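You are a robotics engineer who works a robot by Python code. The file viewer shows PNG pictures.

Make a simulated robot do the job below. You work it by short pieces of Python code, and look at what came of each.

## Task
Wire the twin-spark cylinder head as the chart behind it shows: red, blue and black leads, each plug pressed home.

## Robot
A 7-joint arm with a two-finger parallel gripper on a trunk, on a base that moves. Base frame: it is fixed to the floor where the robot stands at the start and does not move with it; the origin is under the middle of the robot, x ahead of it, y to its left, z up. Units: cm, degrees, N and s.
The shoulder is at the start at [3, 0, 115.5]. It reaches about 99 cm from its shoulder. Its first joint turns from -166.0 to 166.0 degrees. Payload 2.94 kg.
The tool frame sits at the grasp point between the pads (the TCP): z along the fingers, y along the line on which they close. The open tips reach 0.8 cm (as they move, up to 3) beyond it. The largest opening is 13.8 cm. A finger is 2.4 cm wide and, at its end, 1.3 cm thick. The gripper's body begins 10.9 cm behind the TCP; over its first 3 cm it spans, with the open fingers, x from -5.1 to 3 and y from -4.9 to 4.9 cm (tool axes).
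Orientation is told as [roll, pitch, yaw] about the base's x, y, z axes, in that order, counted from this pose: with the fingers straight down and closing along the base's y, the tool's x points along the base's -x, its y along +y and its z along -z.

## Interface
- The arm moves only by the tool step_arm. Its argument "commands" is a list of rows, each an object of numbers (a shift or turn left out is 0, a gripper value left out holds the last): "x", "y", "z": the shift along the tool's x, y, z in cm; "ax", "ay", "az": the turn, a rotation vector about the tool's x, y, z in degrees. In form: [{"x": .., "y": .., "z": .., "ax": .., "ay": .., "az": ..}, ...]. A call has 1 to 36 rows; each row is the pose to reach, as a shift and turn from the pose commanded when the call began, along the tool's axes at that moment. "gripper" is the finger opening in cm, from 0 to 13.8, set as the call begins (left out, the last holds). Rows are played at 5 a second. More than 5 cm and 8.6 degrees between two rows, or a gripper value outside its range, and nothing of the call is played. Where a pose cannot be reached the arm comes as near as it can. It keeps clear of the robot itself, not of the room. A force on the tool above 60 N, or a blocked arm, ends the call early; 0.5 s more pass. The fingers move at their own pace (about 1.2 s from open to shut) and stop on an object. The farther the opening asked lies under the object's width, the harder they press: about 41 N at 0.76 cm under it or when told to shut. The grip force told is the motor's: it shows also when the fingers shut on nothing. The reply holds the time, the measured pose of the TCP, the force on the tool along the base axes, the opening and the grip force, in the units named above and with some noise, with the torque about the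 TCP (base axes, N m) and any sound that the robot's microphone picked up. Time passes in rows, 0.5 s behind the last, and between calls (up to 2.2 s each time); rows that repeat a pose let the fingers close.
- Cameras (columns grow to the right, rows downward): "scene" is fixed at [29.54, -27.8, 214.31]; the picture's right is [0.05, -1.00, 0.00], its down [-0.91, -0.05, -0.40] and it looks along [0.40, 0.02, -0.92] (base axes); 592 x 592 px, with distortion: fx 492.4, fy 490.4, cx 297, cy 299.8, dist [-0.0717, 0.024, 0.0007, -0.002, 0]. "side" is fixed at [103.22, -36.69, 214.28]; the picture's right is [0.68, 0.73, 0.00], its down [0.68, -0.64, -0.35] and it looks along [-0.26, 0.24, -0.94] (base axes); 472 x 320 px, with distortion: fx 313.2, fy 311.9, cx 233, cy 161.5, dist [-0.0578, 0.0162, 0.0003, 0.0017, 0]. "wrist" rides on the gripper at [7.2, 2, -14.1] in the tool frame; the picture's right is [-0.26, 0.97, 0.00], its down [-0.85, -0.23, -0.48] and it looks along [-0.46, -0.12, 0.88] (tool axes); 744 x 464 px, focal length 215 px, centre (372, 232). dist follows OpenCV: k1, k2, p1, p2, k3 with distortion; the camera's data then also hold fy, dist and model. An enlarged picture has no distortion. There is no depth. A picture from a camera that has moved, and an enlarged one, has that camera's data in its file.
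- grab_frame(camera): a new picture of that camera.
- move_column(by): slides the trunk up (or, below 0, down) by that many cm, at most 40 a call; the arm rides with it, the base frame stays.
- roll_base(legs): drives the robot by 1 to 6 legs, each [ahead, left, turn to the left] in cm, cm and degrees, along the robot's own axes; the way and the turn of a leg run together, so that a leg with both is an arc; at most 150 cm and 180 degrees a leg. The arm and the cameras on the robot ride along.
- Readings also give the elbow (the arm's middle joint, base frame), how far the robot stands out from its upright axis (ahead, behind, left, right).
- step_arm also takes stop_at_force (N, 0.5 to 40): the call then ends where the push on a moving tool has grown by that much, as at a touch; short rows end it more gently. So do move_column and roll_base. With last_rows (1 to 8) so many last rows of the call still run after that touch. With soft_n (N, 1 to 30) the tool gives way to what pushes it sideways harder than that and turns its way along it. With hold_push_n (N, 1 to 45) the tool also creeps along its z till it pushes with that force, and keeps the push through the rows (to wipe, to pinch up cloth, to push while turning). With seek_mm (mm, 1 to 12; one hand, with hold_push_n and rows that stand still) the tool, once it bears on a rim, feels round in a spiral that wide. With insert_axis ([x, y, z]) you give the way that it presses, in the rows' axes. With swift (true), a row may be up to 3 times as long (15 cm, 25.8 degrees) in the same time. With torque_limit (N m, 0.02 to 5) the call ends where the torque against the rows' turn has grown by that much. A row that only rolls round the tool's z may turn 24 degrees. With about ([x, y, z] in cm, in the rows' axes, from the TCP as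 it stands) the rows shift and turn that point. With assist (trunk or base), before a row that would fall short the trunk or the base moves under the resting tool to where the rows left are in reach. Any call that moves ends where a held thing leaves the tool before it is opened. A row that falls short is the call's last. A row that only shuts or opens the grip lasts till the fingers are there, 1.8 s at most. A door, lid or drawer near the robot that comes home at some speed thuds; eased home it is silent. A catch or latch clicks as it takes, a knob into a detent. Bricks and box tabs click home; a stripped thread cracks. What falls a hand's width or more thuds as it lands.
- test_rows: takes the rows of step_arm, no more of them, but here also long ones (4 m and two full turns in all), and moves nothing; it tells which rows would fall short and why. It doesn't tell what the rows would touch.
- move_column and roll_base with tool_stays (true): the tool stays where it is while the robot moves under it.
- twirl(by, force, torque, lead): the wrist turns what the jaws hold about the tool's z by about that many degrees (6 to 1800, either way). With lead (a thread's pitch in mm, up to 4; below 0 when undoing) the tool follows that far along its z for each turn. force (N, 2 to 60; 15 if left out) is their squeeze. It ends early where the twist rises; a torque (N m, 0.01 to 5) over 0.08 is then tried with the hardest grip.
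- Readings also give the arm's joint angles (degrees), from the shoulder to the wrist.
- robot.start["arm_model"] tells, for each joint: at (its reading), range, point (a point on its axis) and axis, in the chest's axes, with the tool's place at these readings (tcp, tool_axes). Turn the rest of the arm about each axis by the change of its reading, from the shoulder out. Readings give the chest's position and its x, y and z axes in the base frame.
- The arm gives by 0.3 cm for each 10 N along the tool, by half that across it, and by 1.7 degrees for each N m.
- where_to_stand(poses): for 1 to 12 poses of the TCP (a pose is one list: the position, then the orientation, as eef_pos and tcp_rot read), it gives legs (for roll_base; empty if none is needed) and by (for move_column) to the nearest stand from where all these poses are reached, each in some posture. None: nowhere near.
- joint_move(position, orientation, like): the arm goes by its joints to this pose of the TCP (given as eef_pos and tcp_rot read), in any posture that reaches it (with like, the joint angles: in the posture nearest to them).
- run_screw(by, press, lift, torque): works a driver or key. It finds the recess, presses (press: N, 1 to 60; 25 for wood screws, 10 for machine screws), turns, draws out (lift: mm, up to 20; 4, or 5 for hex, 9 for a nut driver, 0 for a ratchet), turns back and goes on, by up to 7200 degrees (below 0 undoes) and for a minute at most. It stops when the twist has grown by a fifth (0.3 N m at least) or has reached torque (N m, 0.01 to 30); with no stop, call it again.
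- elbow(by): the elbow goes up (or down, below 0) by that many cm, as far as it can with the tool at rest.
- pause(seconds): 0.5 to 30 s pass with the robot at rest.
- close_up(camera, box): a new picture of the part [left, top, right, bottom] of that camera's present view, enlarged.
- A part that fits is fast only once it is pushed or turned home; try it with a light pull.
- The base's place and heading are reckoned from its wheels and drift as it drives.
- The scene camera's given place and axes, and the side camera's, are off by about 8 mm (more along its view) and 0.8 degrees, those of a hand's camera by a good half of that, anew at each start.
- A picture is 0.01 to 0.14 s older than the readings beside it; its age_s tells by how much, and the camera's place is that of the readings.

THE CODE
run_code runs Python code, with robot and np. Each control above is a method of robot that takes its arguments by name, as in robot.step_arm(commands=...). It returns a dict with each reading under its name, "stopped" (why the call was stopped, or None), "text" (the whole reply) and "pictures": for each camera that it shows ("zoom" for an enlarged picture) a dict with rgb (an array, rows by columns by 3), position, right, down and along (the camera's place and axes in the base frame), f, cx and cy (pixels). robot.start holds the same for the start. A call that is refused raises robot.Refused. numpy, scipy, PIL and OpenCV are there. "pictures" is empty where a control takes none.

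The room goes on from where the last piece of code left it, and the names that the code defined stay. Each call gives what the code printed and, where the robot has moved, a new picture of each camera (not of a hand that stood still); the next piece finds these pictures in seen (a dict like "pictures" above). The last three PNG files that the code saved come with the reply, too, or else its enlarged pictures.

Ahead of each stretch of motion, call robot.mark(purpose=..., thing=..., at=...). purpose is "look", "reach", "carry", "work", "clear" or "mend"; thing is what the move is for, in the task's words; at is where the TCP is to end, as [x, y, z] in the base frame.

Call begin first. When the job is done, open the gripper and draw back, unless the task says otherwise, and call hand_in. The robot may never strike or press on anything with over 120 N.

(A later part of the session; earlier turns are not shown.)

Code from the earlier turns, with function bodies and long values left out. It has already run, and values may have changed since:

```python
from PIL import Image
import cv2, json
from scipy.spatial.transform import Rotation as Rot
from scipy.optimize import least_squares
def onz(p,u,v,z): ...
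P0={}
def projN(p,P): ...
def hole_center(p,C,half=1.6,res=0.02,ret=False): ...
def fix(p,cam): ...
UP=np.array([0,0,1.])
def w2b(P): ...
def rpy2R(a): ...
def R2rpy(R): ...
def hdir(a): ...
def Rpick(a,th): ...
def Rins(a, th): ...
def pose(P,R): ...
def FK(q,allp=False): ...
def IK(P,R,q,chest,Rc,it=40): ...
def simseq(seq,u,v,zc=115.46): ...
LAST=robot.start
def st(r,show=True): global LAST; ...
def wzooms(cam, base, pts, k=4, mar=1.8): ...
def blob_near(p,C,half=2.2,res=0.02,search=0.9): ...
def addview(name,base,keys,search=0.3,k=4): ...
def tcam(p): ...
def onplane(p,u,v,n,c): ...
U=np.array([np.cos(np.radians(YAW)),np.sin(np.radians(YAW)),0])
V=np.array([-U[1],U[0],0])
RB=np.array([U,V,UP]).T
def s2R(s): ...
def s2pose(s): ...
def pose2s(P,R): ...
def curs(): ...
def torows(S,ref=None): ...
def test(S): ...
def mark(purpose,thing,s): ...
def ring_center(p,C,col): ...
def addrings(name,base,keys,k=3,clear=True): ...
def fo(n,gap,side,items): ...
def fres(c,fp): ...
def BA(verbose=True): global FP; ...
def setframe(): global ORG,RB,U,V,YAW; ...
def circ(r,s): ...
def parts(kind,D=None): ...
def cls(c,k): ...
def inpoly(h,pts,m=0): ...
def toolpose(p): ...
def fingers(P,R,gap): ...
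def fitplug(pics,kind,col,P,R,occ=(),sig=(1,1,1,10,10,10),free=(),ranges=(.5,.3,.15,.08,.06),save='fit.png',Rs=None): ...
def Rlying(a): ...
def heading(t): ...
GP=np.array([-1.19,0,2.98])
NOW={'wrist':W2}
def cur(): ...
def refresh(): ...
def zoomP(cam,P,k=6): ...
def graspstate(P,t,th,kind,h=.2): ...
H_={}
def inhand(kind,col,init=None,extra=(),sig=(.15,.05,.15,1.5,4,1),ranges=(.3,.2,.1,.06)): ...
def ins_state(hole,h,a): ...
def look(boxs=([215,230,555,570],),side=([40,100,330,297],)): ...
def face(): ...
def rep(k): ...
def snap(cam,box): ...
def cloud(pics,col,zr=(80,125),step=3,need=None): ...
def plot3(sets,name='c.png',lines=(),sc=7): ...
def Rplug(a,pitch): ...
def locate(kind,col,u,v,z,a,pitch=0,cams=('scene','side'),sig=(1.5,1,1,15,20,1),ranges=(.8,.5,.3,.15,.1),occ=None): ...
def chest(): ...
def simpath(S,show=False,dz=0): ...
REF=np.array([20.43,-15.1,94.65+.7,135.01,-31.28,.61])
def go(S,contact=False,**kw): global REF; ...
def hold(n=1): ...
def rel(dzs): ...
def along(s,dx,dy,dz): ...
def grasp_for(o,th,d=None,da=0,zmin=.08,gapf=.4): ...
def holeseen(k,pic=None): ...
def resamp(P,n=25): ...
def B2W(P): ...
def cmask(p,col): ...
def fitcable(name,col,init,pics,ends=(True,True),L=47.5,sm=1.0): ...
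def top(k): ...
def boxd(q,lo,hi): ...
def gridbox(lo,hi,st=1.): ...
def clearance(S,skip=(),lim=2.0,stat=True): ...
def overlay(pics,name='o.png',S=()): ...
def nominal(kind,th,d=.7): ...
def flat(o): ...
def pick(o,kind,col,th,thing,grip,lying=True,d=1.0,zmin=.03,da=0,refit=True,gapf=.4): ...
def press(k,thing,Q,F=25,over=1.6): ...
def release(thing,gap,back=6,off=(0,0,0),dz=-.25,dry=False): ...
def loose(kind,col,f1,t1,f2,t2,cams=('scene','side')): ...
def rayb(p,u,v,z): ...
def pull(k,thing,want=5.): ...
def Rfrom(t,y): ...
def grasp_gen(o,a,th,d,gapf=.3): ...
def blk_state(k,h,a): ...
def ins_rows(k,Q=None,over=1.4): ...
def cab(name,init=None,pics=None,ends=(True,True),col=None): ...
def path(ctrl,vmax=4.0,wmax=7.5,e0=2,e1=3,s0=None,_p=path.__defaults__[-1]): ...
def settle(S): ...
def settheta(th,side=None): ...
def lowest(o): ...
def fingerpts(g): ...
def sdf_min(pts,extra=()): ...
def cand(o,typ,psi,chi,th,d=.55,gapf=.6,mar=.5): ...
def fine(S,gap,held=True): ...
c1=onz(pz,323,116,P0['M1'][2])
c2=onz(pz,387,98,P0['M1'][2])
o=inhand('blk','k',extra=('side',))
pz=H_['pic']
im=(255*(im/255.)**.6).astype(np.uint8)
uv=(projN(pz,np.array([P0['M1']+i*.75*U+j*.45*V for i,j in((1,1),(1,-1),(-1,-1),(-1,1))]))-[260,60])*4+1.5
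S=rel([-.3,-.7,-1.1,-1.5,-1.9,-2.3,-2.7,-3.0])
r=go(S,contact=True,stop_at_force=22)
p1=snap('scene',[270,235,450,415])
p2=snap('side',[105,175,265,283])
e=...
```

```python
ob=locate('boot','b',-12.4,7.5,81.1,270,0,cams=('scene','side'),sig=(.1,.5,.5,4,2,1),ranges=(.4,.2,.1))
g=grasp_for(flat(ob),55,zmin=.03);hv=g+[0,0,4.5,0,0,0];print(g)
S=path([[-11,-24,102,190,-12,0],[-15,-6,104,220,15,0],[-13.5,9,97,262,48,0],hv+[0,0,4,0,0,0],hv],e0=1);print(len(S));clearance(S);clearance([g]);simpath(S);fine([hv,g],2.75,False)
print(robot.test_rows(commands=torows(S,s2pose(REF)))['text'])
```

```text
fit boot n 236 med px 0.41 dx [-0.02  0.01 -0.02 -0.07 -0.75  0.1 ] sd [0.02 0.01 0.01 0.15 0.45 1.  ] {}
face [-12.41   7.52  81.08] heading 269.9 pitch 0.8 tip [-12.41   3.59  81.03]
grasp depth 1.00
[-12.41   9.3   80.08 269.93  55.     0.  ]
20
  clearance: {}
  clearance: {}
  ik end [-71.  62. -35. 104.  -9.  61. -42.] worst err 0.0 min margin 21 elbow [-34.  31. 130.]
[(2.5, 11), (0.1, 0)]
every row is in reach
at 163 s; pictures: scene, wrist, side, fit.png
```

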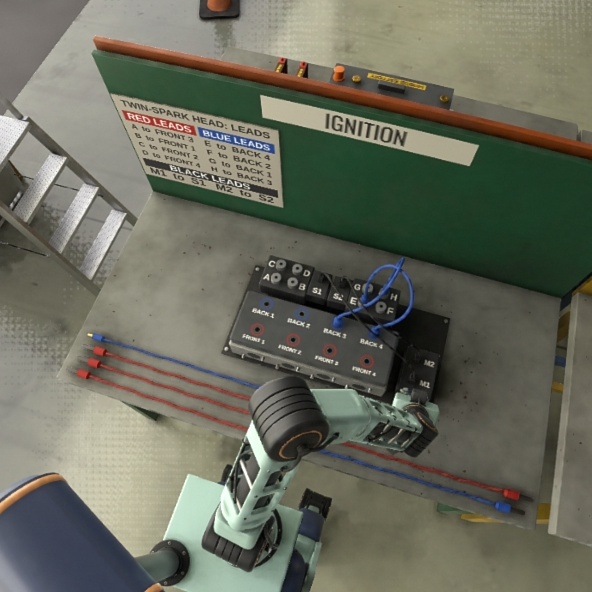

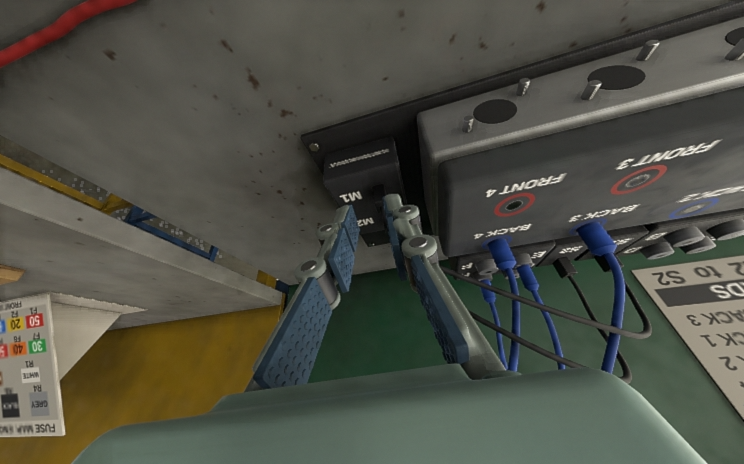

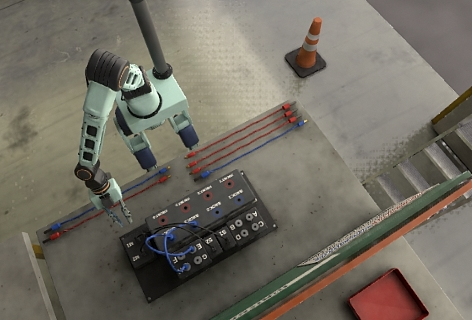

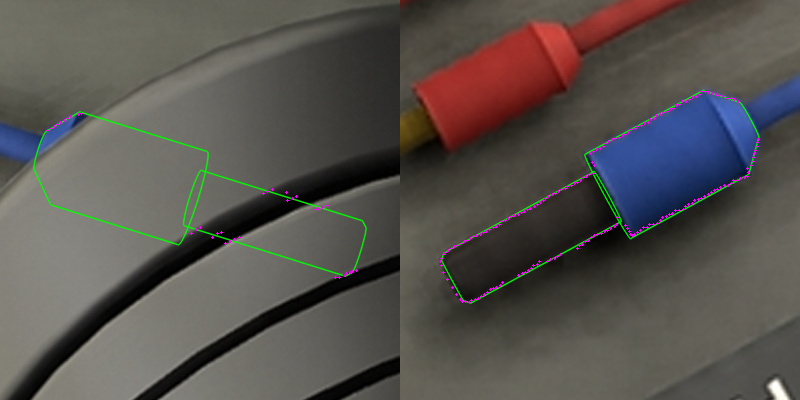

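```python
mark('reach','blue lead',hv);go(settle(S),gripper=2.8)
o=pick(ob,'boot','b',55,'blue lead',1.0,d=.95)
```

```text
t 167.7 stop None | bench [-12.36  11.33  87.33] rot [0.4, 55.0, 76.2] F [0.0, 1.0, -0.2] T [0.0, -0.02, 0.03] gap 2.8 0.0 q [-73.4, 63.7, -38.3, 102.4, -4.7, 62.1, -45.2]
   > joints allow a turn about the tool's z of: [270.0, -170.0]
   now [-12.31   9.56  84.56 269.93  54.85  -0.57] err [ 0.09  0.27 -0.03 -0.   -0.15 -0.57]
fit boot n 132 med px 0.50 dx [ 0.    0.09  0.06  0.06  0.66 -0.25] sd [0.02 0.   0.01 0.06 0.22 1.03] {}
face [-12.5    7.46  81.08] heading 270.0 pitch 0.1 tip [-12.5    3.53  81.08]
grasp depth 0.95
t 169.2 stop None | bench [-12.47  10.92  82.94] rot [0.5, 54.8, 76.7] F [0.0, -0.1, 0.0] T [0.01, 0.0, 0.05] gap 2.8 0.1 q [-71.9, 68.7, -35.7, 100.8, -3.8, 58.6, -43.2]
   > joints allow a turn about the tool's z of: [260.0, -170.0]
   now [-12.47   9.06  80.24 270.57  54.92  -0.74] err [ 0.03 -0.18  0.11  0.57 -0.08 -0.74]
t 170.1 stop None | bench [-12.47  10.91  82.93] rot [0.5, 54.8, 77.1] F [0.7, 0.1, 0.4] T [0.02, 0.02, 0.04] gap 2.09 41.1 q [-72.1, 68.6, -35.7, 101.2, -4.0, 58.1, -43.2]
   > mean force: [0.04, -0.09, 0.07]
   > joints allow a turn about the tool's z of: [260.0, -170.0]
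   now [-12.38   9.07  80.19 270.89  54.81  -0.48] err [ 0.12 -0.18  0.06  0.9  -0.19 -0.48]
fit boot n 91 med px 0.33 dx [-0.04 -0.12 -0.03  0.26  0.05  0.27] sd [0.01 0.   0.03 0.69 0.22 0.99] {}
in hand [0.42 0.02 3.74] tip [2.69 0.05 6.95] theta 54.8 side 0.4 | world face [-12.38   7.51  81.07] tip [-12.38   3.58  81.07]
at 170 s; pictures: scene, wrist, side, fit.png
```

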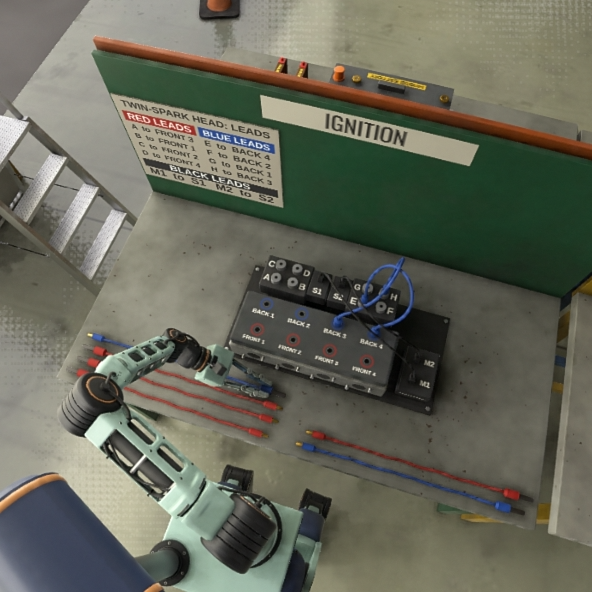

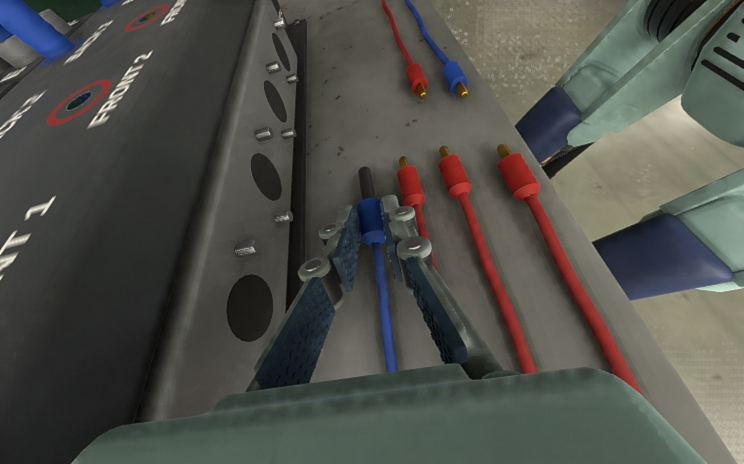

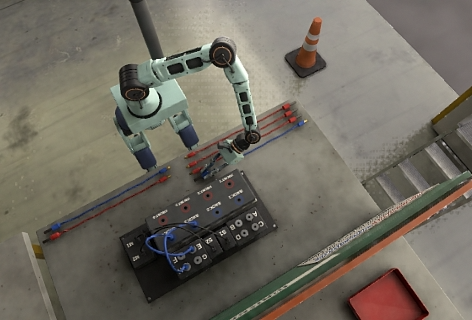

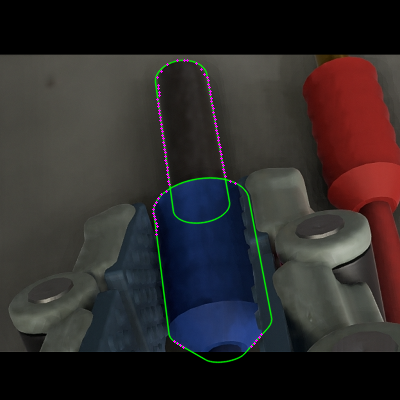

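```python
e=ins_state('B1',3.93+1.1,200);c=REF.copy()
S=path([c+[0,0,11,0,-3,0],[-10,10,104,248,20,0],[1,14,108,212,-25,0],e+[-.5,0,5,0,0,0],e],vmax=3.4,wmax=7.5);print(len(S));clearance(S);simpath(S)
if fine(S[1:],2.1)>.9:
    mark('carry','blue lead boot to BACK 1',e);go(settle(S))
    o=inhand('boot','b');Q=holeseen('B1')
```

```text
21
  clearance: {}
  ik end [-35.  20. -25. 123.  79.  12. -81.] worst err 0.0 min margin 24 elbow [-33.   8. 148.]
[(2.6, 2), (2.7, 2), (3.5, 2), (4.3, 2), (5.3, 2), (6.8, 2), (7.9, 2), (8.3, 2), (8.5, 2), (8.6, 2), (8.7, 2), (8.8, 2), (8.9, 2), (8.8, 2), (8.5, 2), (7.7, 2), (5.7, 2), (3.6, 2), (1.9, 2), (1.1, 2)]
t 174.7 stop None | bench [  6.09  14.41 100.97] rot [-0.6, -35.3, 6.7] F [-0.4, -0.7, -0.9] T [-0.06, 0.0, -0.01] gap 2.09 40.9 q [-35.5, 20.2, -25.4, 123.4, 78.0, 11.8, -80.1]
   > joints allow a turn about the tool's z of: [250.0, -240.0]
   now [  8.56  15.1   99.22 200.6  -35.26   0.69] err [-0.08 -0.2   0.13  0.29 -0.03  0.15]
fit boot n 88 med px 0.38 dx [-0.03 -0.01  0.06 -0.02  0.23 -0.49] sd [0.01 0.01 0.03 0.72 0.31 1.  ] {}
in hand [0.39 0.01 3.81] tip [2.67 0.02 7.01] theta 54.5 side 0.2 | world face [ 7.8  14.81 97.63] tip [ 7.79 14.78 93.7 ]
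hole B1 seen-map [-0.11 -0.15] rad 1.54 e 0.003
at 175 s; pictures: scene, wrist, side, fit.png
```

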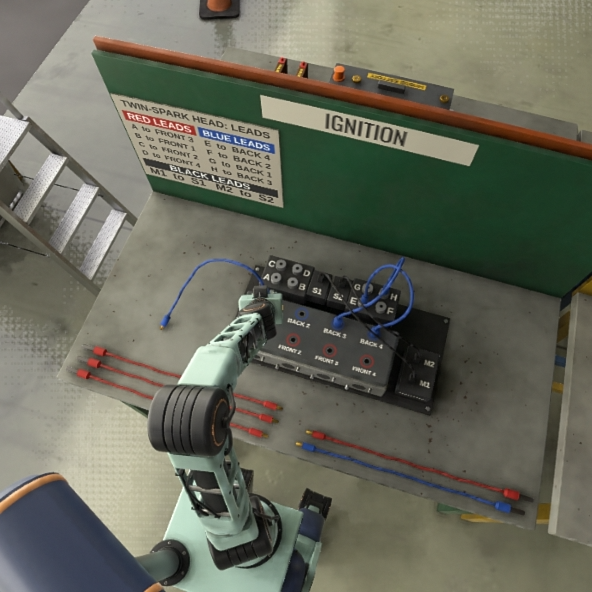

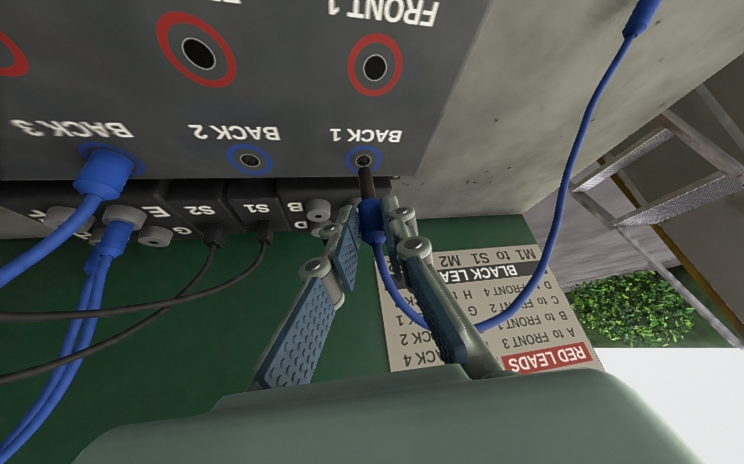

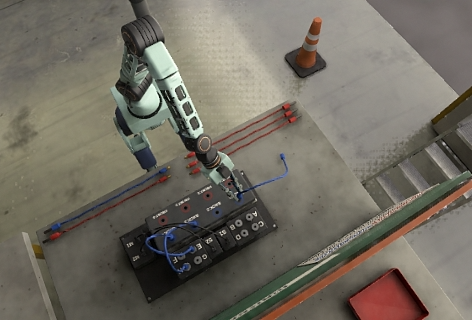

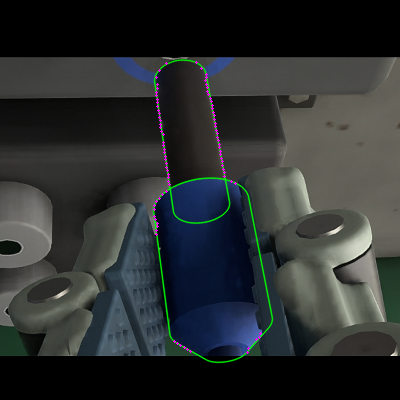

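```python
H_['p']=np.array([.405,.015,3.78])
if press('B1','blue lead boot into BACK 1',Q) and face()[2]-P0['B1'][2]<.25:
    if pull('B1','blue lead boot in BACK 1'):
        release('blue lead boot in BACK 1',2.9,back=8,off=(-1,0,0))
p1=snap('scene',[130,220,290,380]);p2=snap('side',[200,130,330,218])
Image.fromarray(p1['rgb']).save('a.png');Image.fromarray(p2['rgb']).save('b.png')
```

```text
t 178.6 stop stopped in row 16: the force on the tool changed by as much as was asked; the commanded pose now lies on the row's line, as far along as the tool got | bench [ 5.89 14.28 95.75] rot [0.2, -35.8, 6.9] F [-4.1, 0.4, 5.0] T [-0.03, 0.07, -0.01] gap 2.09 40.7 q [-35.5, 27.9, -26.4, 124.9, 114.4, 16.5, -115.4]
   > joints allow a turn about the tool's z of: [340.0, -110.0]
   > heard: snap
   > stopped in row 16: the force on the tool changed by as much as was asked; the commanded pose now lies on the row's line, as far along as the tool got
   now [  8.55  15.27  94.04 200.81 -35.86  -0.07] err [ 0.06  0.14  1.55  0.22 -0.38 -0.28]
   face rel hole [-0.04 -0.01 -0.05] force bench [-4.08 -0.59  5.  ]
t 179.5 stop None | bench [ 6.02 14.37 95.87] rot [0.1, -35.1, 7.0] F [-2.6, 0.3, -10.1] T [-0.02, 0.09, 0.02] gap 2.09 40.5 q [-34.4, 27.5, -25.0, 124.5, 111.1, 15.3, -112.5]
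   > mean force: [-2.82, 0.5, -9.36]
   > joints allow a turn about the tool's z of: [340.0, -110.0]
   now [  8.67  15.3   94.05 200.76 -35.2   -0.05] err [ 0.12  0.03 -0.55 -0.05  0.66  0.02]
   face rel hole [ 0.07  0.01 -0.03] force bench [ -2.6   -0.33 -10.1 ]
   HOLDS 0.02
  clearance: {}
t 181.7 stop None | bench [  0.76  12.84 102.53] rot [0.0, -35.6, 7.0] F [-0.4, 1.0, 0.4] T [0.03, -0.01, 0.02] gap 2.91 0.2 q [-33.9, 10.6, -23.5, 133.0, 79.7, 9.4, -85.3]
   > joints allow a turn about the tool's z of: [260.0, -240.0]
   now [  3.4   13.63 100.73 200.73 -35.71  -0.06] err [ 0.23  0.03 -0.1  -0.09  0.15  0.01]
at 182 s; pictures: scene, wrist, side, a.png, b.png
```

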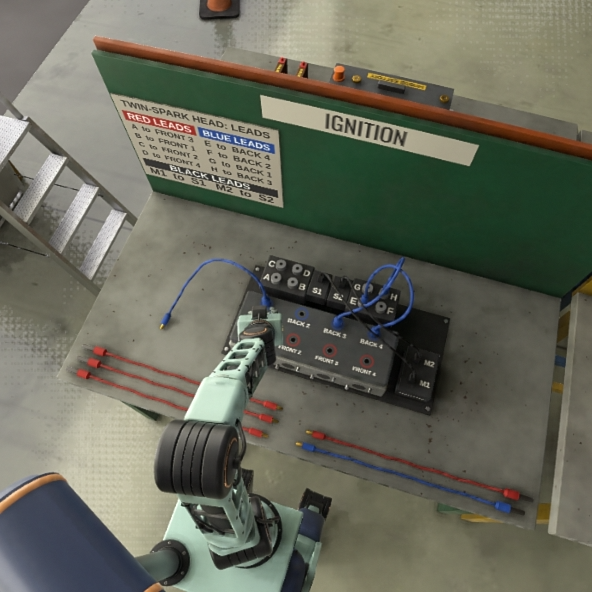

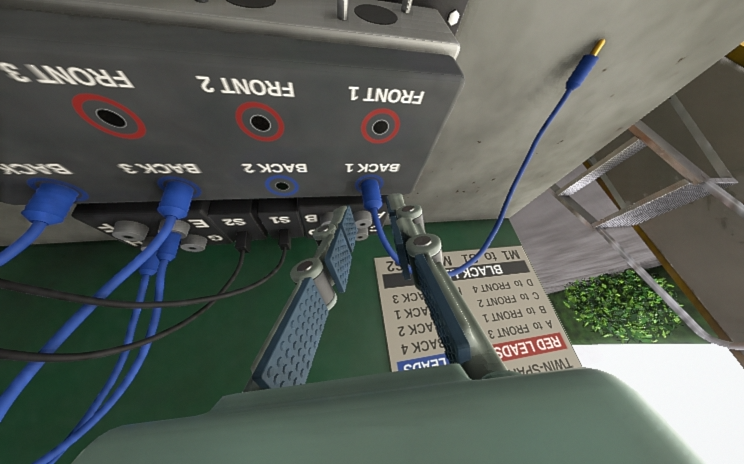

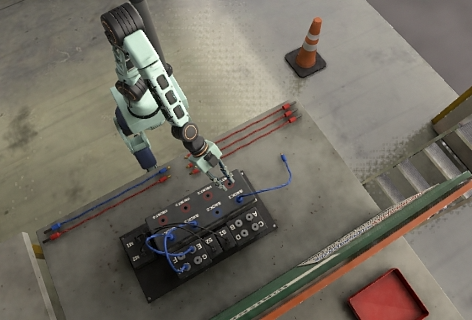

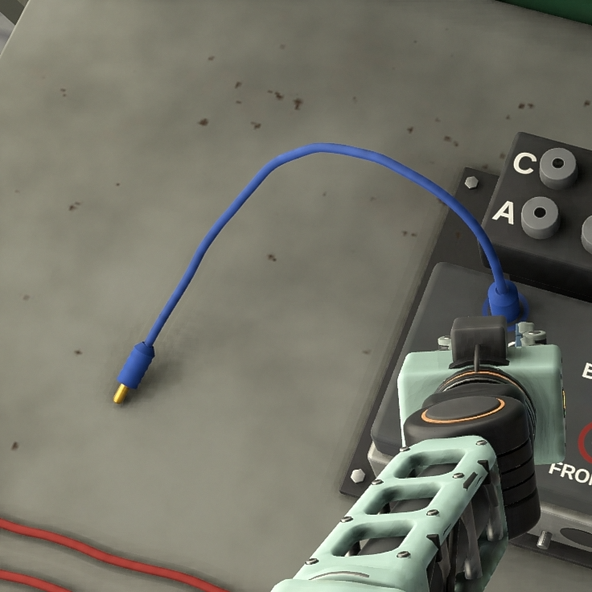

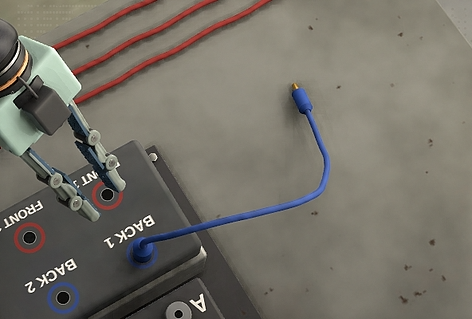

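```python
op=loose('pin','b',(126,386),(118,403),(299,92),(295,83),cams=('scene','side'))
pw=fix(NOW['wrist'],'wrist')
cab('GB1',[top('B1'),(8.5,17,102),(11,24,103),(13,33,98),(9,40,90),w2b(op[0]-3.6*op[1][:,2])],[p1,p2,pw],ends=(True,False),col='b')
for th in(50,55,60):
    g=grasp_for(op,th,.8);hv=along(g,0,0,-3)+[0,0,3,0,0,0];print(g)
    S=path([[-3,20,106,190,-18,0],[-6,40,102,g[3]+5,g[4]-8,0],hv+[0,0,5,0,0,0],hv],e0=1);clearance(S);clearance([g]);simpath(np.vstack([S,g]))
```

```text
[-2.81 44.5  80.68] [0.12 0.12] [-4.22 44.8  80.24] [0.21 0.21]
fit pin n 242 med px 0.45 dx [ 0.31 -0.19 -0.3  -3.97 -9.04  0.11] sd [0.03 0.01 0.01 0.29 0.6  1.  ] {}
face [-2.65 44.27 81.06] heading 163.7 pitch 26.0 tip [-4.16 44.72 80.3 ]
GB1 [[7.8, 15.0, 96.1], [9.3, 16.7, 101.4], [11.2, 21.9, 103.3], [12.5, 27.5, 102.0], [12.9, 32.4, 98.6], [11.5, 36.1, 94.2], [9.1, 39.1, 89.7], [5.3, 41.4, 85.8], [0.6, 43.2, 82.7]]
grasp depth 0.80
[ -0.64  43.69  81.19 163.71  24.02   0.  ]
  clearance: {}
  clearance: {'GB1/tips': (0.5, 0), 'GB1/fingers': (0.9, 0)}
  ik end [-45.  82. -37.  33.  54.  90.  39.] worst err 0.0 min margin 16 elbow [-20.  24. 118.]
grasp depth 0.80
[ -0.78  43.73  81.12 163.71  29.02   0.  ]
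  clearance: {}
  clearance: {'GB1/tips': (0.4, 0), 'GB1/fingers': (0.7, 0), 'GB1/box': (1.5, 0)}
  ik end [-37.  91. -36.  12.  58.  99.  46.] worst err 1.2 min margin 4 elbow [-17.  20. 112.]
grasp depth 0.80
[ -0.94  43.77  81.04 163.71  34.02   0.  ]
  clearance: {}
  clearance: {'GB1/tips': (0.3, 0), 'GB1/fingers': (0.5, 0), 'GB1/box': (0.4, 0), 'GB1/wrist': (1.0, 0)}
  ik end [-33.  96. -39.   2.  65. 105.  50.] worst err 2.6 min margin 0 elbow [-17.  21. 113.]
at 182 s; pictures: fit.png
```

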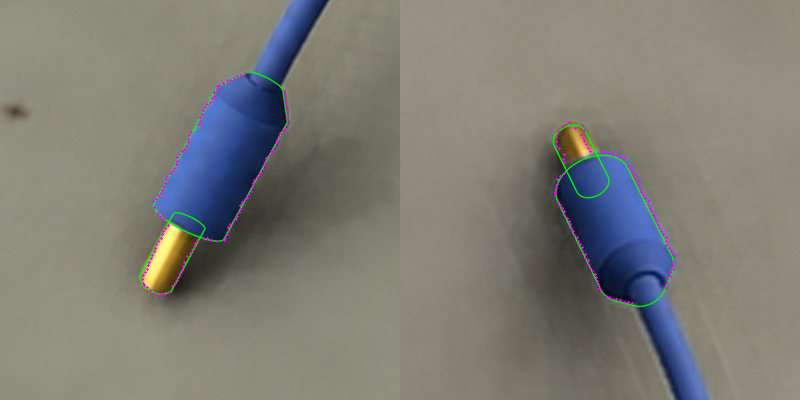

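```python
def grasp_roll(o,th,d,psi=0,gapf=.4):
    P,t=o[0],o[1][:,2];n=UP-t*t[2];n/=np.linalg.norm(n);n=Rot.from_rotvec(t*np.radians(psi)).apply(n)
    c_,s_=np.cos(np.radians(th)),np.sin(np.radians(th));x=c_*t+s_*n;z=s_*t-c_*n;R=np.array([x,np.cross(z,x),z]).T
    return pose2s(P-t*(2.4*c_+gapf)-d*n-R@GP,R)
for psi in(-18,18):
    g=grasp_roll(op,57,.75,psi);hv=along(g,0,0,-3)+[0,0,3,0,0,0];print(psi,g)
    S=path([[-3,20,106,190,-18,0],[-6,38,102,g[3]+5,g[4]-8,g[5]*.7],hv+[0,0,5,0,0,0],hv],e0=1);clearance(S);clearance([g]);simpath(np.vstack([S,g]));fine([g],2.7,False)
```

```text
-18 [ -0.82  43.98  81.17 180.88  28.58 -18.44]
  clearance: {}
  clearance: {'GB1/tips': (0.4, 0), 'GB1/fingers': (0.7, 0), 'GB1/box': (0.6, 0), 'GB1/wrist': (0.1, 0), 'GB1/j6': (0.0, 0)}
  ik end [-41.  79. -31.  42.  60.  87.  16.] worst err 0.0 min margin 16 elbow [-19.  22. 119.]
[(0.5, 0)]
18 [ -0.95  43.53  81.17 146.55  28.58  18.44]
  clearance: {}
  clearance: {'GB1/tips': (0.4, 0), 'GB1/fingers': (0.7, 0), 'GB1/box': (1.9, 0)}
  ik end [-36.  95. -48.   3.  67. 109.  65.] worst err 6.3 min margin 0 elbow [-19.  23. 114.]
[(0.5, 0)]
at 182 s; pictures: none, as the robot has not moved
```

```python
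for th,psi in((52,-6),(52,-10),(54,-10)):
    g=grasp_roll(op,th,.75,psi);hv=along(g,0,0,-3)+[0,0,3,0,0,0];print(th,psi,g)
    S=path([[-3,20,106,190,-18,0],[-6,38,102,g[3]+5,g[4]-8,g[5]*.7],hv+[0,0,5,0,0,0],hv],e0=1);clearance([g]);simpath(np.vstack([S,g]))
nominal('pin',53,.75);e=ins_state('G',1.75+1.0,88)
S2=path([g+[0,0,12,-5,-8,4],[6,32,106,125,8,0],[17,16,108,98,2,0],[20,0,107,90,-25,0],e+[0,2,3.5,0,0,0],e],s0=g,vmax=3.4);print(len(S2));clearance(S2,skip=('GB1',));simpath(np.vstack([S,g,S2]));print(S2[::3])
```

```text
52 -6 [ -0.7   43.78  81.21 168.96  25.77  -5.99]
  clearance: {'GB1/tips': (0.5, 0), 'GB1/fingers': (0.9, 0)}
  ik end [-45.  80. -35.  39.  56.  87.  30.] worst err 0.0 min margin 16 elbow [-20.  24. 119.]
52 -10 [ -0.69  43.84  81.22 172.42  25.33  -9.95]
  clearance: {'GB1/tips': (0.5, 0), 'GB1/fingers': (0.9, 0), 'GB1/box': (2.0, 0)}
  ik end [-45.  77. -34.  45.  57.  84.  24.] worst err 0.0 min margin 16 elbow [-20.  24. 121.]
54 -10 [ -0.74  43.85  81.19 172.81  27.3  -10.12]
  clearance: {'GB1/tips': (0.5, 0), 'GB1/fingers': (0.8, 0), 'GB1/box': (1.5, 0), 'GB1/j6': (1.7, 0)}
  ik end [-43.  80. -33.  40.  57.  87.  25.] worst err 0.0 min margin 16 elbow [-19.  23. 119.]
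26
  clearance: {'K2/tips': (0.0, 22), 'K2/fingers': (-0.3, 25), 'EB4/tips': (1.1, 24), 'EB4/fingers': (0.7, 25)}
  ik end [-28.  78. -73.  44.  33.  81.  82.] worst err 0.0 min margin 16 elbow [-14.  14. 122.]
[[ -0.73  43.84  82.28 172.31  26.57  -9.75]
 [  0.13  42.34  90.8  164.13  20.54  -6.69]
 [  2.95  37.54  98.82 146.81  14.03  -3.43]
 [  7.25  30.54 104.15 126.63   8.68  -1.1 ]
 [ 12.24  22.55 106.89 110.1    3.85  -0.1 ]
 [ 16.57  13.76 107.54  98.9   -4.     0.  ]
 [ 19.02   4.29 106.76  92.45 -17.51   0.  ]
 [ 19.99  -4.9  103.54  89.09 -31.28   0.  ]
 [ 20.18 -10.42  98.79  88.01 -36.92   0.  ]]
at 182 s; pictures: none, as the robot has not moved
```

```python
def pick2(o,kind,col,th,psi,d,thing,grip):
    t=o[1][:,2]
    o=locate(kind,col,*w2b(o[0]),heading(t),-np.degrees(np.arcsin(t[2])),cams=('wrist',),ranges=(.6,.4,.25,.12,.08),sig=(.2,.4,.4,4,3,1))
    g=grasp_roll(o,th,d,psi);h=REF[2]-g[2]
    S=path([g+[0,0,h*.35,0,0,0]+np.r_[along(g,0,0,-1)-g],g],vmax=1.6,e0=1,e1=2)
    if fine(S,LAST['finger_gap'],False)<.05: print('too close');return
    mark('reach',thing,g);r=go(S,contact=True)
    if abs(r['wrist_force'][2])>6 or np.abs(curs()[:3]-g[:3]).max()>.35: print('   not closing: check');return None
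    go(hold(2),contact=True,gripper=grip)
    return inhand(kind,col,init=o[:2],sig=(.2,.15,.2,3,4,1))
g=grasp_roll(op,54,.75,-10);hv=along(g,0,0,-2)+[0,0,3,0,0,0]
S=path([[-3,20,106,190,-18,0],[-6,38,102,g[3]+5,g[4]-8,g[5]*.7],hv+[-1,0,5,0,0,0],hv],e0=1)
print(robot.test_rows(commands=torows(np.vstack([S,g]),s2pose(REF)))['text'])
mark('reach','blue lead pin plug',hv);go(settle(S),gripper=2.8)
o=pick2(op,'pin','b',54,-10,.75,'blue lead pin plug',.5)
```

```text
every row is in reach
t 185.3 stop None | bench [ 0.26 42.89 88.95] rot [9.9, 27.4, -21.2] F [-0.2, 0.3, -0.3] T [-0.01, 0.02, 0.01] gap 2.78 0.1 q [-41.1, 75.1, -28.8, 39.9, 51.6, 89.5, 27.8]
   > joints allow a turn about the tool's z of: [140.0, -210.0]
   now [  0.12  43.43  85.71 172.45  27.48 -10.03] err [ 0.01  0.03 -0.23 -0.36  0.18  0.09]
fit pin n 119 med px 0.59 dx [ 0.09  0.06 -0.07 -0.75 -1.9  -0.27] sd [0.04 0.   0.03 0.08 0.41 1.04] {}
face [-2.62 44.33 81.17] heading 162.9 pitch 27.9 tip [-4.1  44.79 80.35]
[(4.7, 0), (3.5, 0), (2.3, 0), (1.4, 0), (1.0, 0)]
t 186.5 stop None | bench [-0.57 43.43 84.71] rot [9.5, 25.6, -21.8] F [-0.5, 1.0, -0.2] T [0.0, 0.01, -0.01] gap 2.78 0.1 q [-43.3, 76.1, -28.1, 44.7, 51.4, 82.8, 25.9]
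   > joints allow a turn about the tool's z of: [150.0, -210.0]
   now [ -0.77  43.81  81.42 172.    25.56  -9.47] err [-0.05 -0.07  0.06  0.19  0.13  0.31]
t 187.5 stop None | bench [-0.78 43.48 84.53] rot [9.5, 25.6, -21.8] F [-0.2, 0.7, 0.3] T [0.03, -0.02, 0.01] gap 1.78 40.8 q [-43.5, 75.9, -28.1, 45.3, 51.4, 82.6, 25.7]
   > mean force: [0.03, 0.12, -0.18]
   > joints allow a turn about the tool's z of: [150.0, -210.0]
   now [ -0.92  43.89  81.5  172.1   25.66  -9.56] err [-0.2   0.01  0.13  0.29  0.23  0.22]
fit pin n 63 med px 0.60 dx [ 0.2  -0.06  0.1   1.11  1.81 -0.17] sd [0.02 0.01 0.04 0.75 0.36 0.99] {}
in hand [ 0.43 -0.03  4.15] tip [ 1.5  -0.05  5.53] theta 52.5 side -0.6 | world face [-2.85 44.32 81.16] tip [-4.36 44.74 80.38]
at 188 s; pictures: scene, wrist, side, fit.png
```

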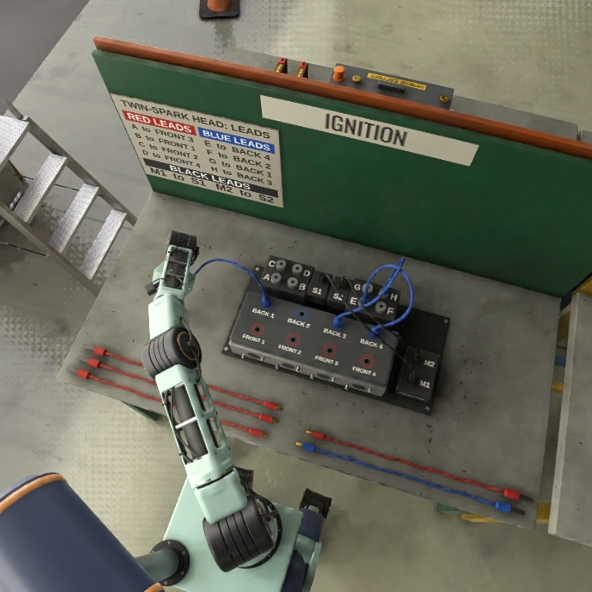

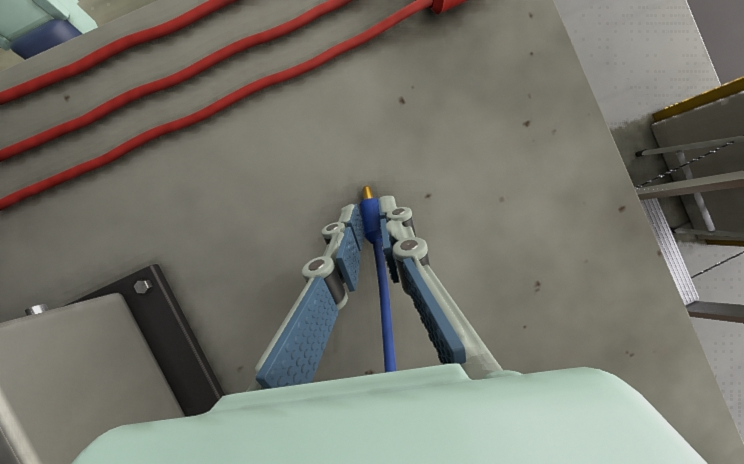

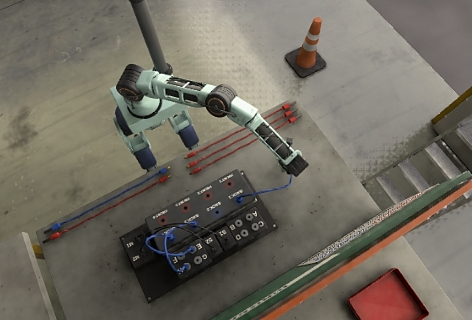

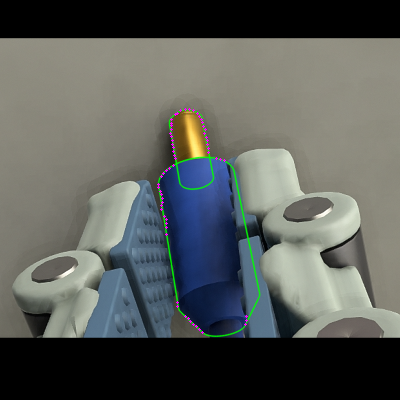

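```python
e=ins_state('G',1.75+1.0,88);c=REF.copy()
S=path([c+[0,0,13,0,-12,5],[6,41,108,163,-20,0],[17,27,113,142,-26,0],[20,7,110,100,-24,0],e+[0,2,4,0,0,0],e],vmax=3.4);print(len(S));clearance(S,skip=('GB1',));simpath(S)
print(robot.test_rows(commands=torows(S,s2pose(REF)))['text']);print(S[::2])
```

```text
28
  clearance: {'K2/tips': (-0.0, 24), 'K2/fingers': (-0.5, 27), 'EB4/tips': (1.2, 27), 'EB4/fingers': (0.9, 27)}
  ik end [-28.  76. -68.  45.  28.  79.  84.] worst err 0.0 min margin 27 elbow [-14.  14. 123.]
every row is in reach
[[ -0.71  43.88  82.47 171.8   24.38  -9.36]
 [ -0.39  43.73  88.01 171.37  18.31  -7.25]
 [  0.77  43.13  94.55 169.78   9.02  -4.83]
 [  3.04  41.76 100.65 166.52  -2.23  -2.69]
 [  6.42  39.15 105.74 161.27 -13.34  -1.11]
 [ 10.28  35.08 109.31 154.25 -20.63  -0.27]
 [ 13.84  29.79 111.2  145.3  -23.91  -0.02]
 [ 16.52  23.72 111.73 134.21 -24.87  -0.  ]
 [ 18.18  17.29 111.23 121.95 -25.26  -0.02]
 [ 19.14  10.83 109.88 110.58 -26.26  -0.09]
 [ 19.68   4.49 107.86 101.31 -28.6   -0.24]
 [ 19.99  -1.64 105.24  94.29 -32.15  -0.44]
 [ 20.16  -7.34 101.81  89.26 -35.91  -0.65]
 [ 20.19 -10.26  98.89  87.62 -37.47  -0.73]]
at 188 s; pictures: scene, wrist, side
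```

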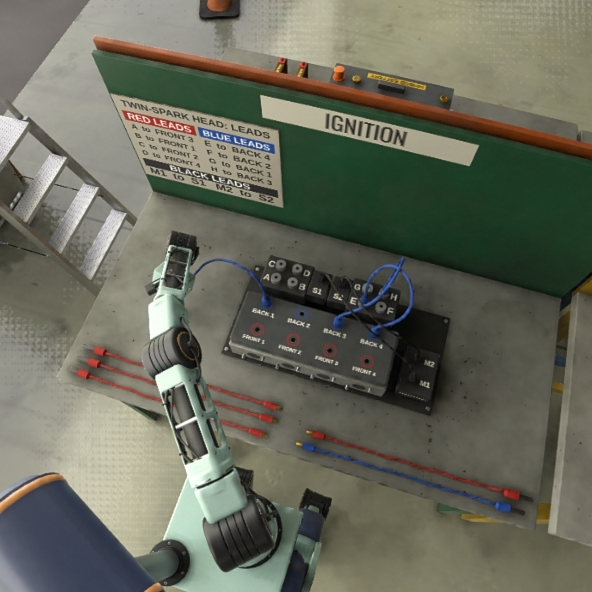

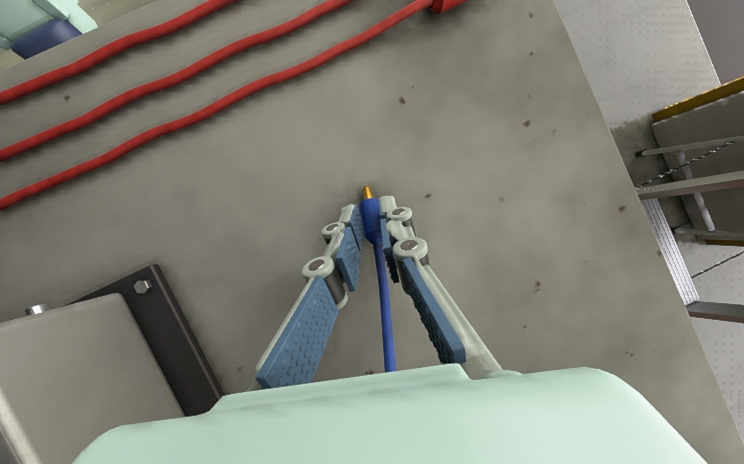

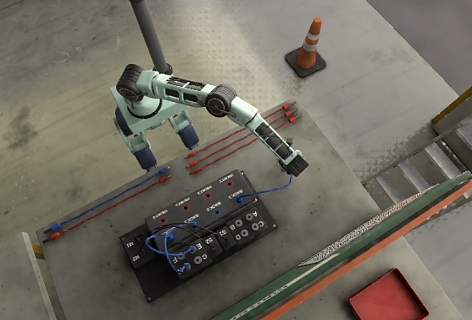

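```python
S=path([c+[0,0,13,0,-12,5],[6,41,108,163,-20,0],[17,27,113,142,-26,0],[20,4,111,99,-25,0],e+[0,1,6,0,0,0],e],vmax=3.4)
i=int(np.argmax(S[:,1]<4));print(i,S[i]);mark('carry','blue lead to G',e);go(S[:i+1])
o=inhand('pin','b')
p1=snap('scene',[240,210,420,390]);p2=snap('side',[140,160,290,262])
Image.fromarray(p1['rgb']).save('a.png');Image.fromarray(p2['rgb']).save('b.png')
```

```text
20 [ 19.64   3.1  109.24 101.52 -28.88  -0.22]
t 192.2 stop None | bench [ 19.38   5.52 111.71] rot [0.1, -29.1, -92.2] F [0.4, -0.1, 0.1] T [0.03, -0.04, -0.02] gap 1.78 40.8 q [-35.9, 63.9, -67.0, 42.0, 27.9, 87.9, 75.3]
   > joints allow a turn about the tool's z of: [100.0, -260.0]
   now [ 19.7    3.19 109.72 101.76 -29.22   0.03] err [ 0.06  0.09  0.48  0.23 -0.34  0.25]
fit pin n 64 med px 0.34 dx [-0.01  0.    0.01 -0.14  0.4   0.14] sd [0.01 0.   0.03 0.71 0.32 0.89] {}
in hand [ 0.42 -0.03  4.15] tip [ 1.5  -0.04  5.53] theta 52.1 side -0.4 | world face [ 19.5    4.   107.91] tip [ 19.44   4.26 106.18]
at 192 s; pictures: scene, wrist, side, fit.png, a.png, b.png
```

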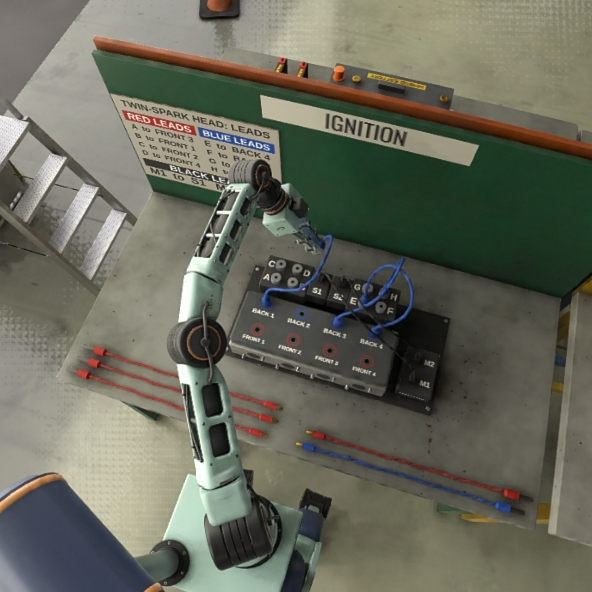

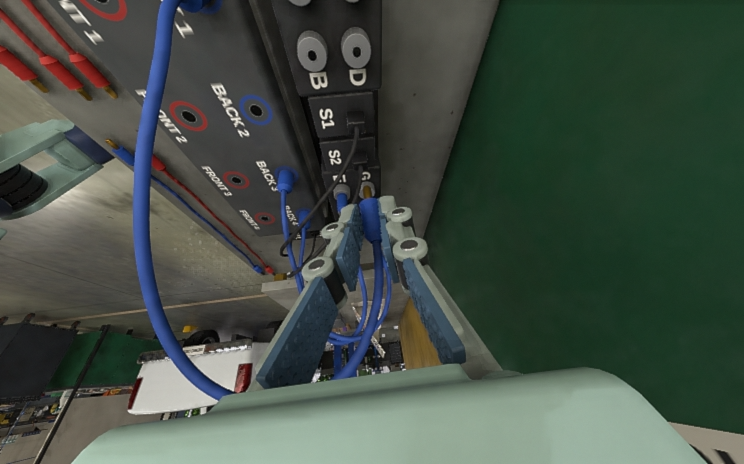

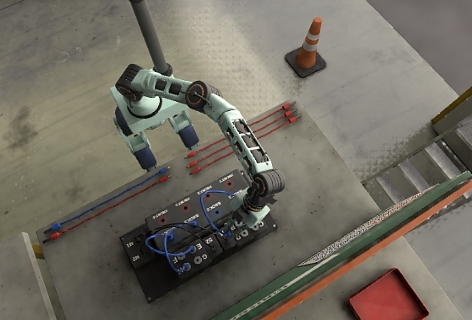

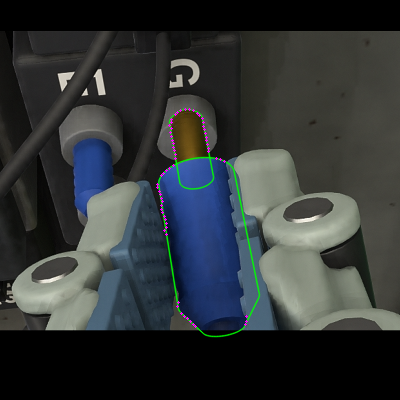

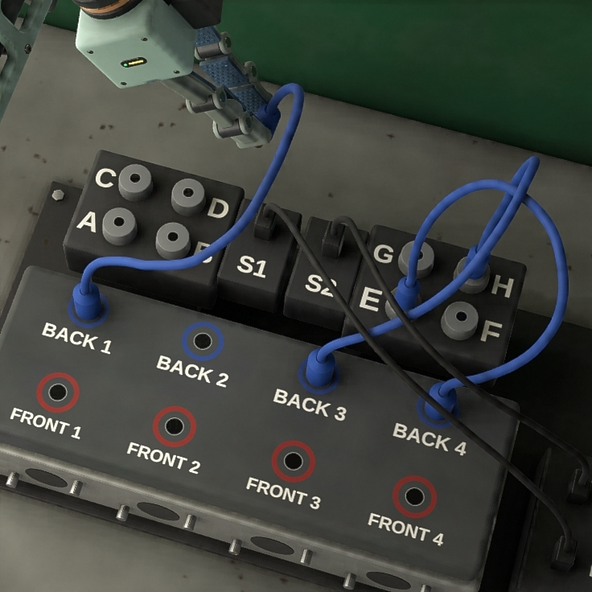

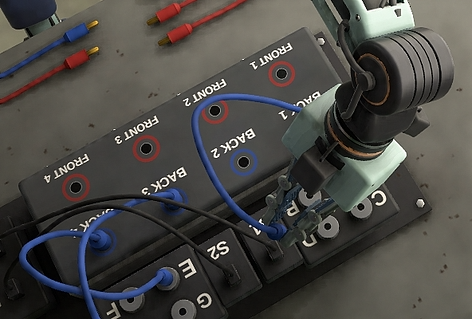

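```python
e=ins_state('G',1.75+1.0,88)
S=path([[20.2,-5,107.5,91,-35,-.5],e+[0,.8,4,0,0,0],e],vmax=2.6,e0=1);clearance(S,skip=('GB1',));go(settle(S))
o=inhand('pin','b');Q=holeseen('G')
Image.fromarray(H_['pic']['rgb']).save('a.png')
```

```text
clearance: {'K2/tips': (0.6, 5), 'K2/fingers': (-0.4, 9), 'EB4/tips': (1.0, 6), 'EB4/fingers': (0.9, 9)}
t 194.6 stop None | bench [20.25 -7.89 99.53] rot [0.7, -37.4, -106.0] F [0.0, 0.0, -0.6] T [0.01, 0.0, -0.02] gap 1.78 40.9 q [-28.3, 76.2, -68.4, 46.3, 27.8, 77.7, 83.8]
   > joints allow a turn about the tool's z of: [90.0, -280.0]
   now [ 20.29 -10.63  97.69  87.9  -37.37  -0.71] err [ 0.09  0.02 -0.48  0.2   0.57 -0.21]
fit pin n 63 med px 0.48 dx [ 0.01 -0.01  0.01  0.1  -0.07  0.  ] sd [0.01 0.01 0.03 0.7  0.33 0.88] {}
in hand [ 0.44 -0.03  4.17] tip [ 1.51 -0.05  5.55] theta 52.1 side -0.5 | world face [ 20.29 -10.06  95.76] tip [ 20.29 -10.05  94.01]
hole G seen-map [0.15 0.4 ] dia 0.85 REJECTED
at 195 s; pictures: scene, wrist, side, fit.png, a.png
```

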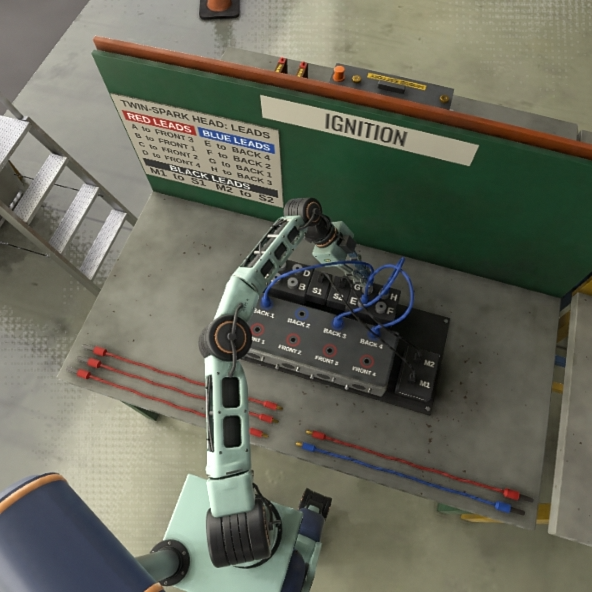

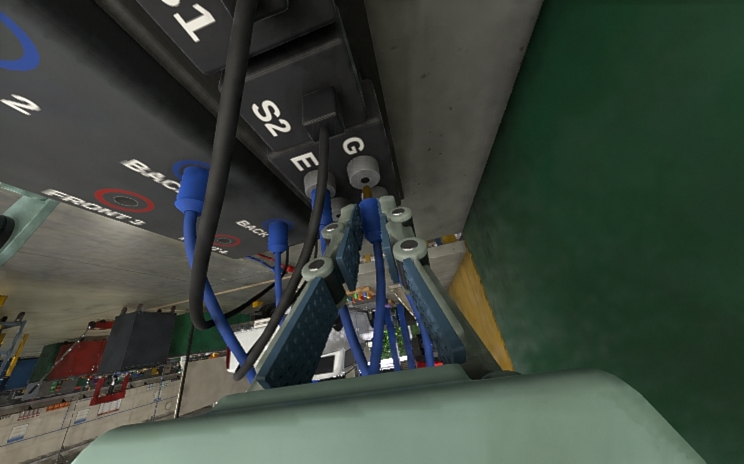

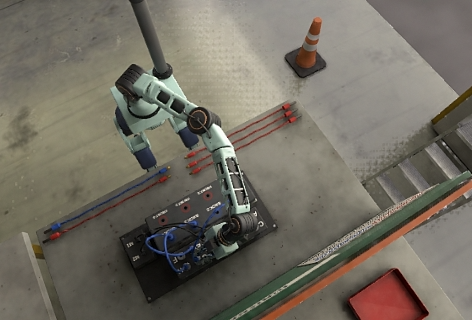

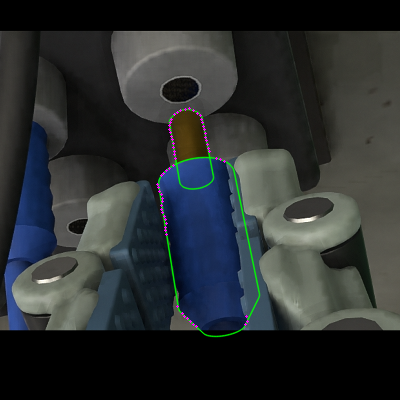

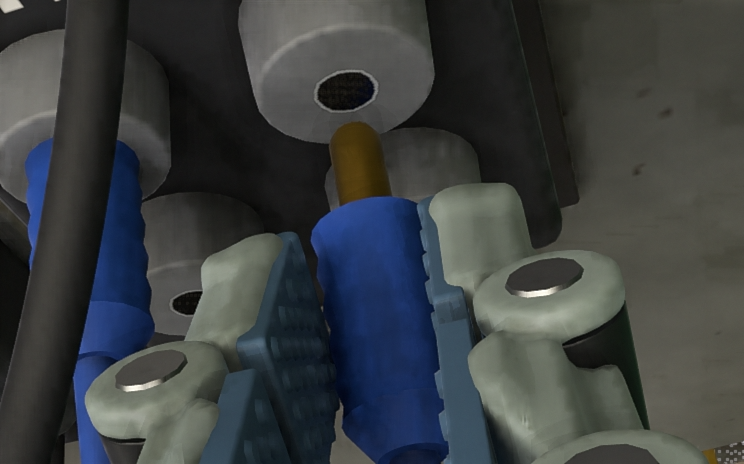

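```python
print('from reading',pose2s(np.array(LAST['eef_pos']),rpy2R(LAST['tcp_rot'])),'from camera',curs())
def pnp(keys):
    P,R=cur();L=[]
    for k in keys:
        pic=zoomP('wrist',P0[k])
        if len(k)==2 and k[0] in 'BF': Q,rad,e=ring_center(pic,P0[k],'r' if k[0]=='F' else 'b');ok=e<.03;sz=rad/1.535;ss=.012
        else: Q,a=hole_center(pic,P0[k]);Q,a=hole_center(pic,Q);sz=2*np.sqrt(a/np.pi)/(.872 if len(k)==1 else 1.312);ok=abs(sz-1)<.06;ss=.008
        ok=ok and np.linalg.norm(Q-P0[k])<1;print(k,(w2b(Q)-w2b(P0[k]))[:2],round(sz,3),ok,end=' | ')
        if ok: L.append((k,Q,sz,ss,pic['position']))
    def f(x):
        r=[];Rr=Rot.from_rotvec(np.radians(x[3:])).as_matrix()
        for k,Q,sz,ss,c in L:
            c2=Rr@(c-P)+P+x[:3];d=Rr@(Q-c);d/=np.linalg.norm(d)
            r+=list(np.cross(P0[k]-c2,d)/.02)+[(np.linalg.norm(Q-c)/np.linalg.norm(P0[k]-c2)-sz)/ss]
        return np.r_[r,x[:3]/.15,x[3:]/.2]
    s=least_squares(f,np.zeros(6));sd=np.sqrt(np.diag(np.linalg.inv(s.jac.T@s.jac)))
    print('\n pose corr (bench)',RB.T@s.x[:3],s.x[3:],'sd',sd[:3],'cost %.1f'%s.cost)
    return P+s.x[:3],Rot.from_rotvec(np.radians(s.x[3:])).as_matrix()@R
Pc,Rc=pnp(['G','F3','F4']);print(pose2s(Pc,Rc),w2b(Pc+Rc@(H_['p']+1.75*H_['r'][:,2])),w2b(P0['G']))
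```

```text
from reading [ 20.18 -10.64  97.89  87.79 -37.4   -0.7 ] from camera [ 20.29 -10.63  97.69  87.9  -37.37  -0.71]
G [0.15 0.4 ] 0.976 True | F3 [0.7  0.25] 0.974 True | F4 [0. 0.] 0.0 False | 
 pose corr (bench) [-0.08  0.    0.32] [ 0.04  0.12 -0.09] sd [0.03 0.05 0.04] cost 2.8
[ 20.2  -10.63  98.01  87.91 -37.37  -0.55] [ 20.2  -10.04  94.33] [ 20.2  -10.1   93.51]
at 195 s; pictures: 463_zoom.png, 464_zoom.png, 465_zoom.png
```

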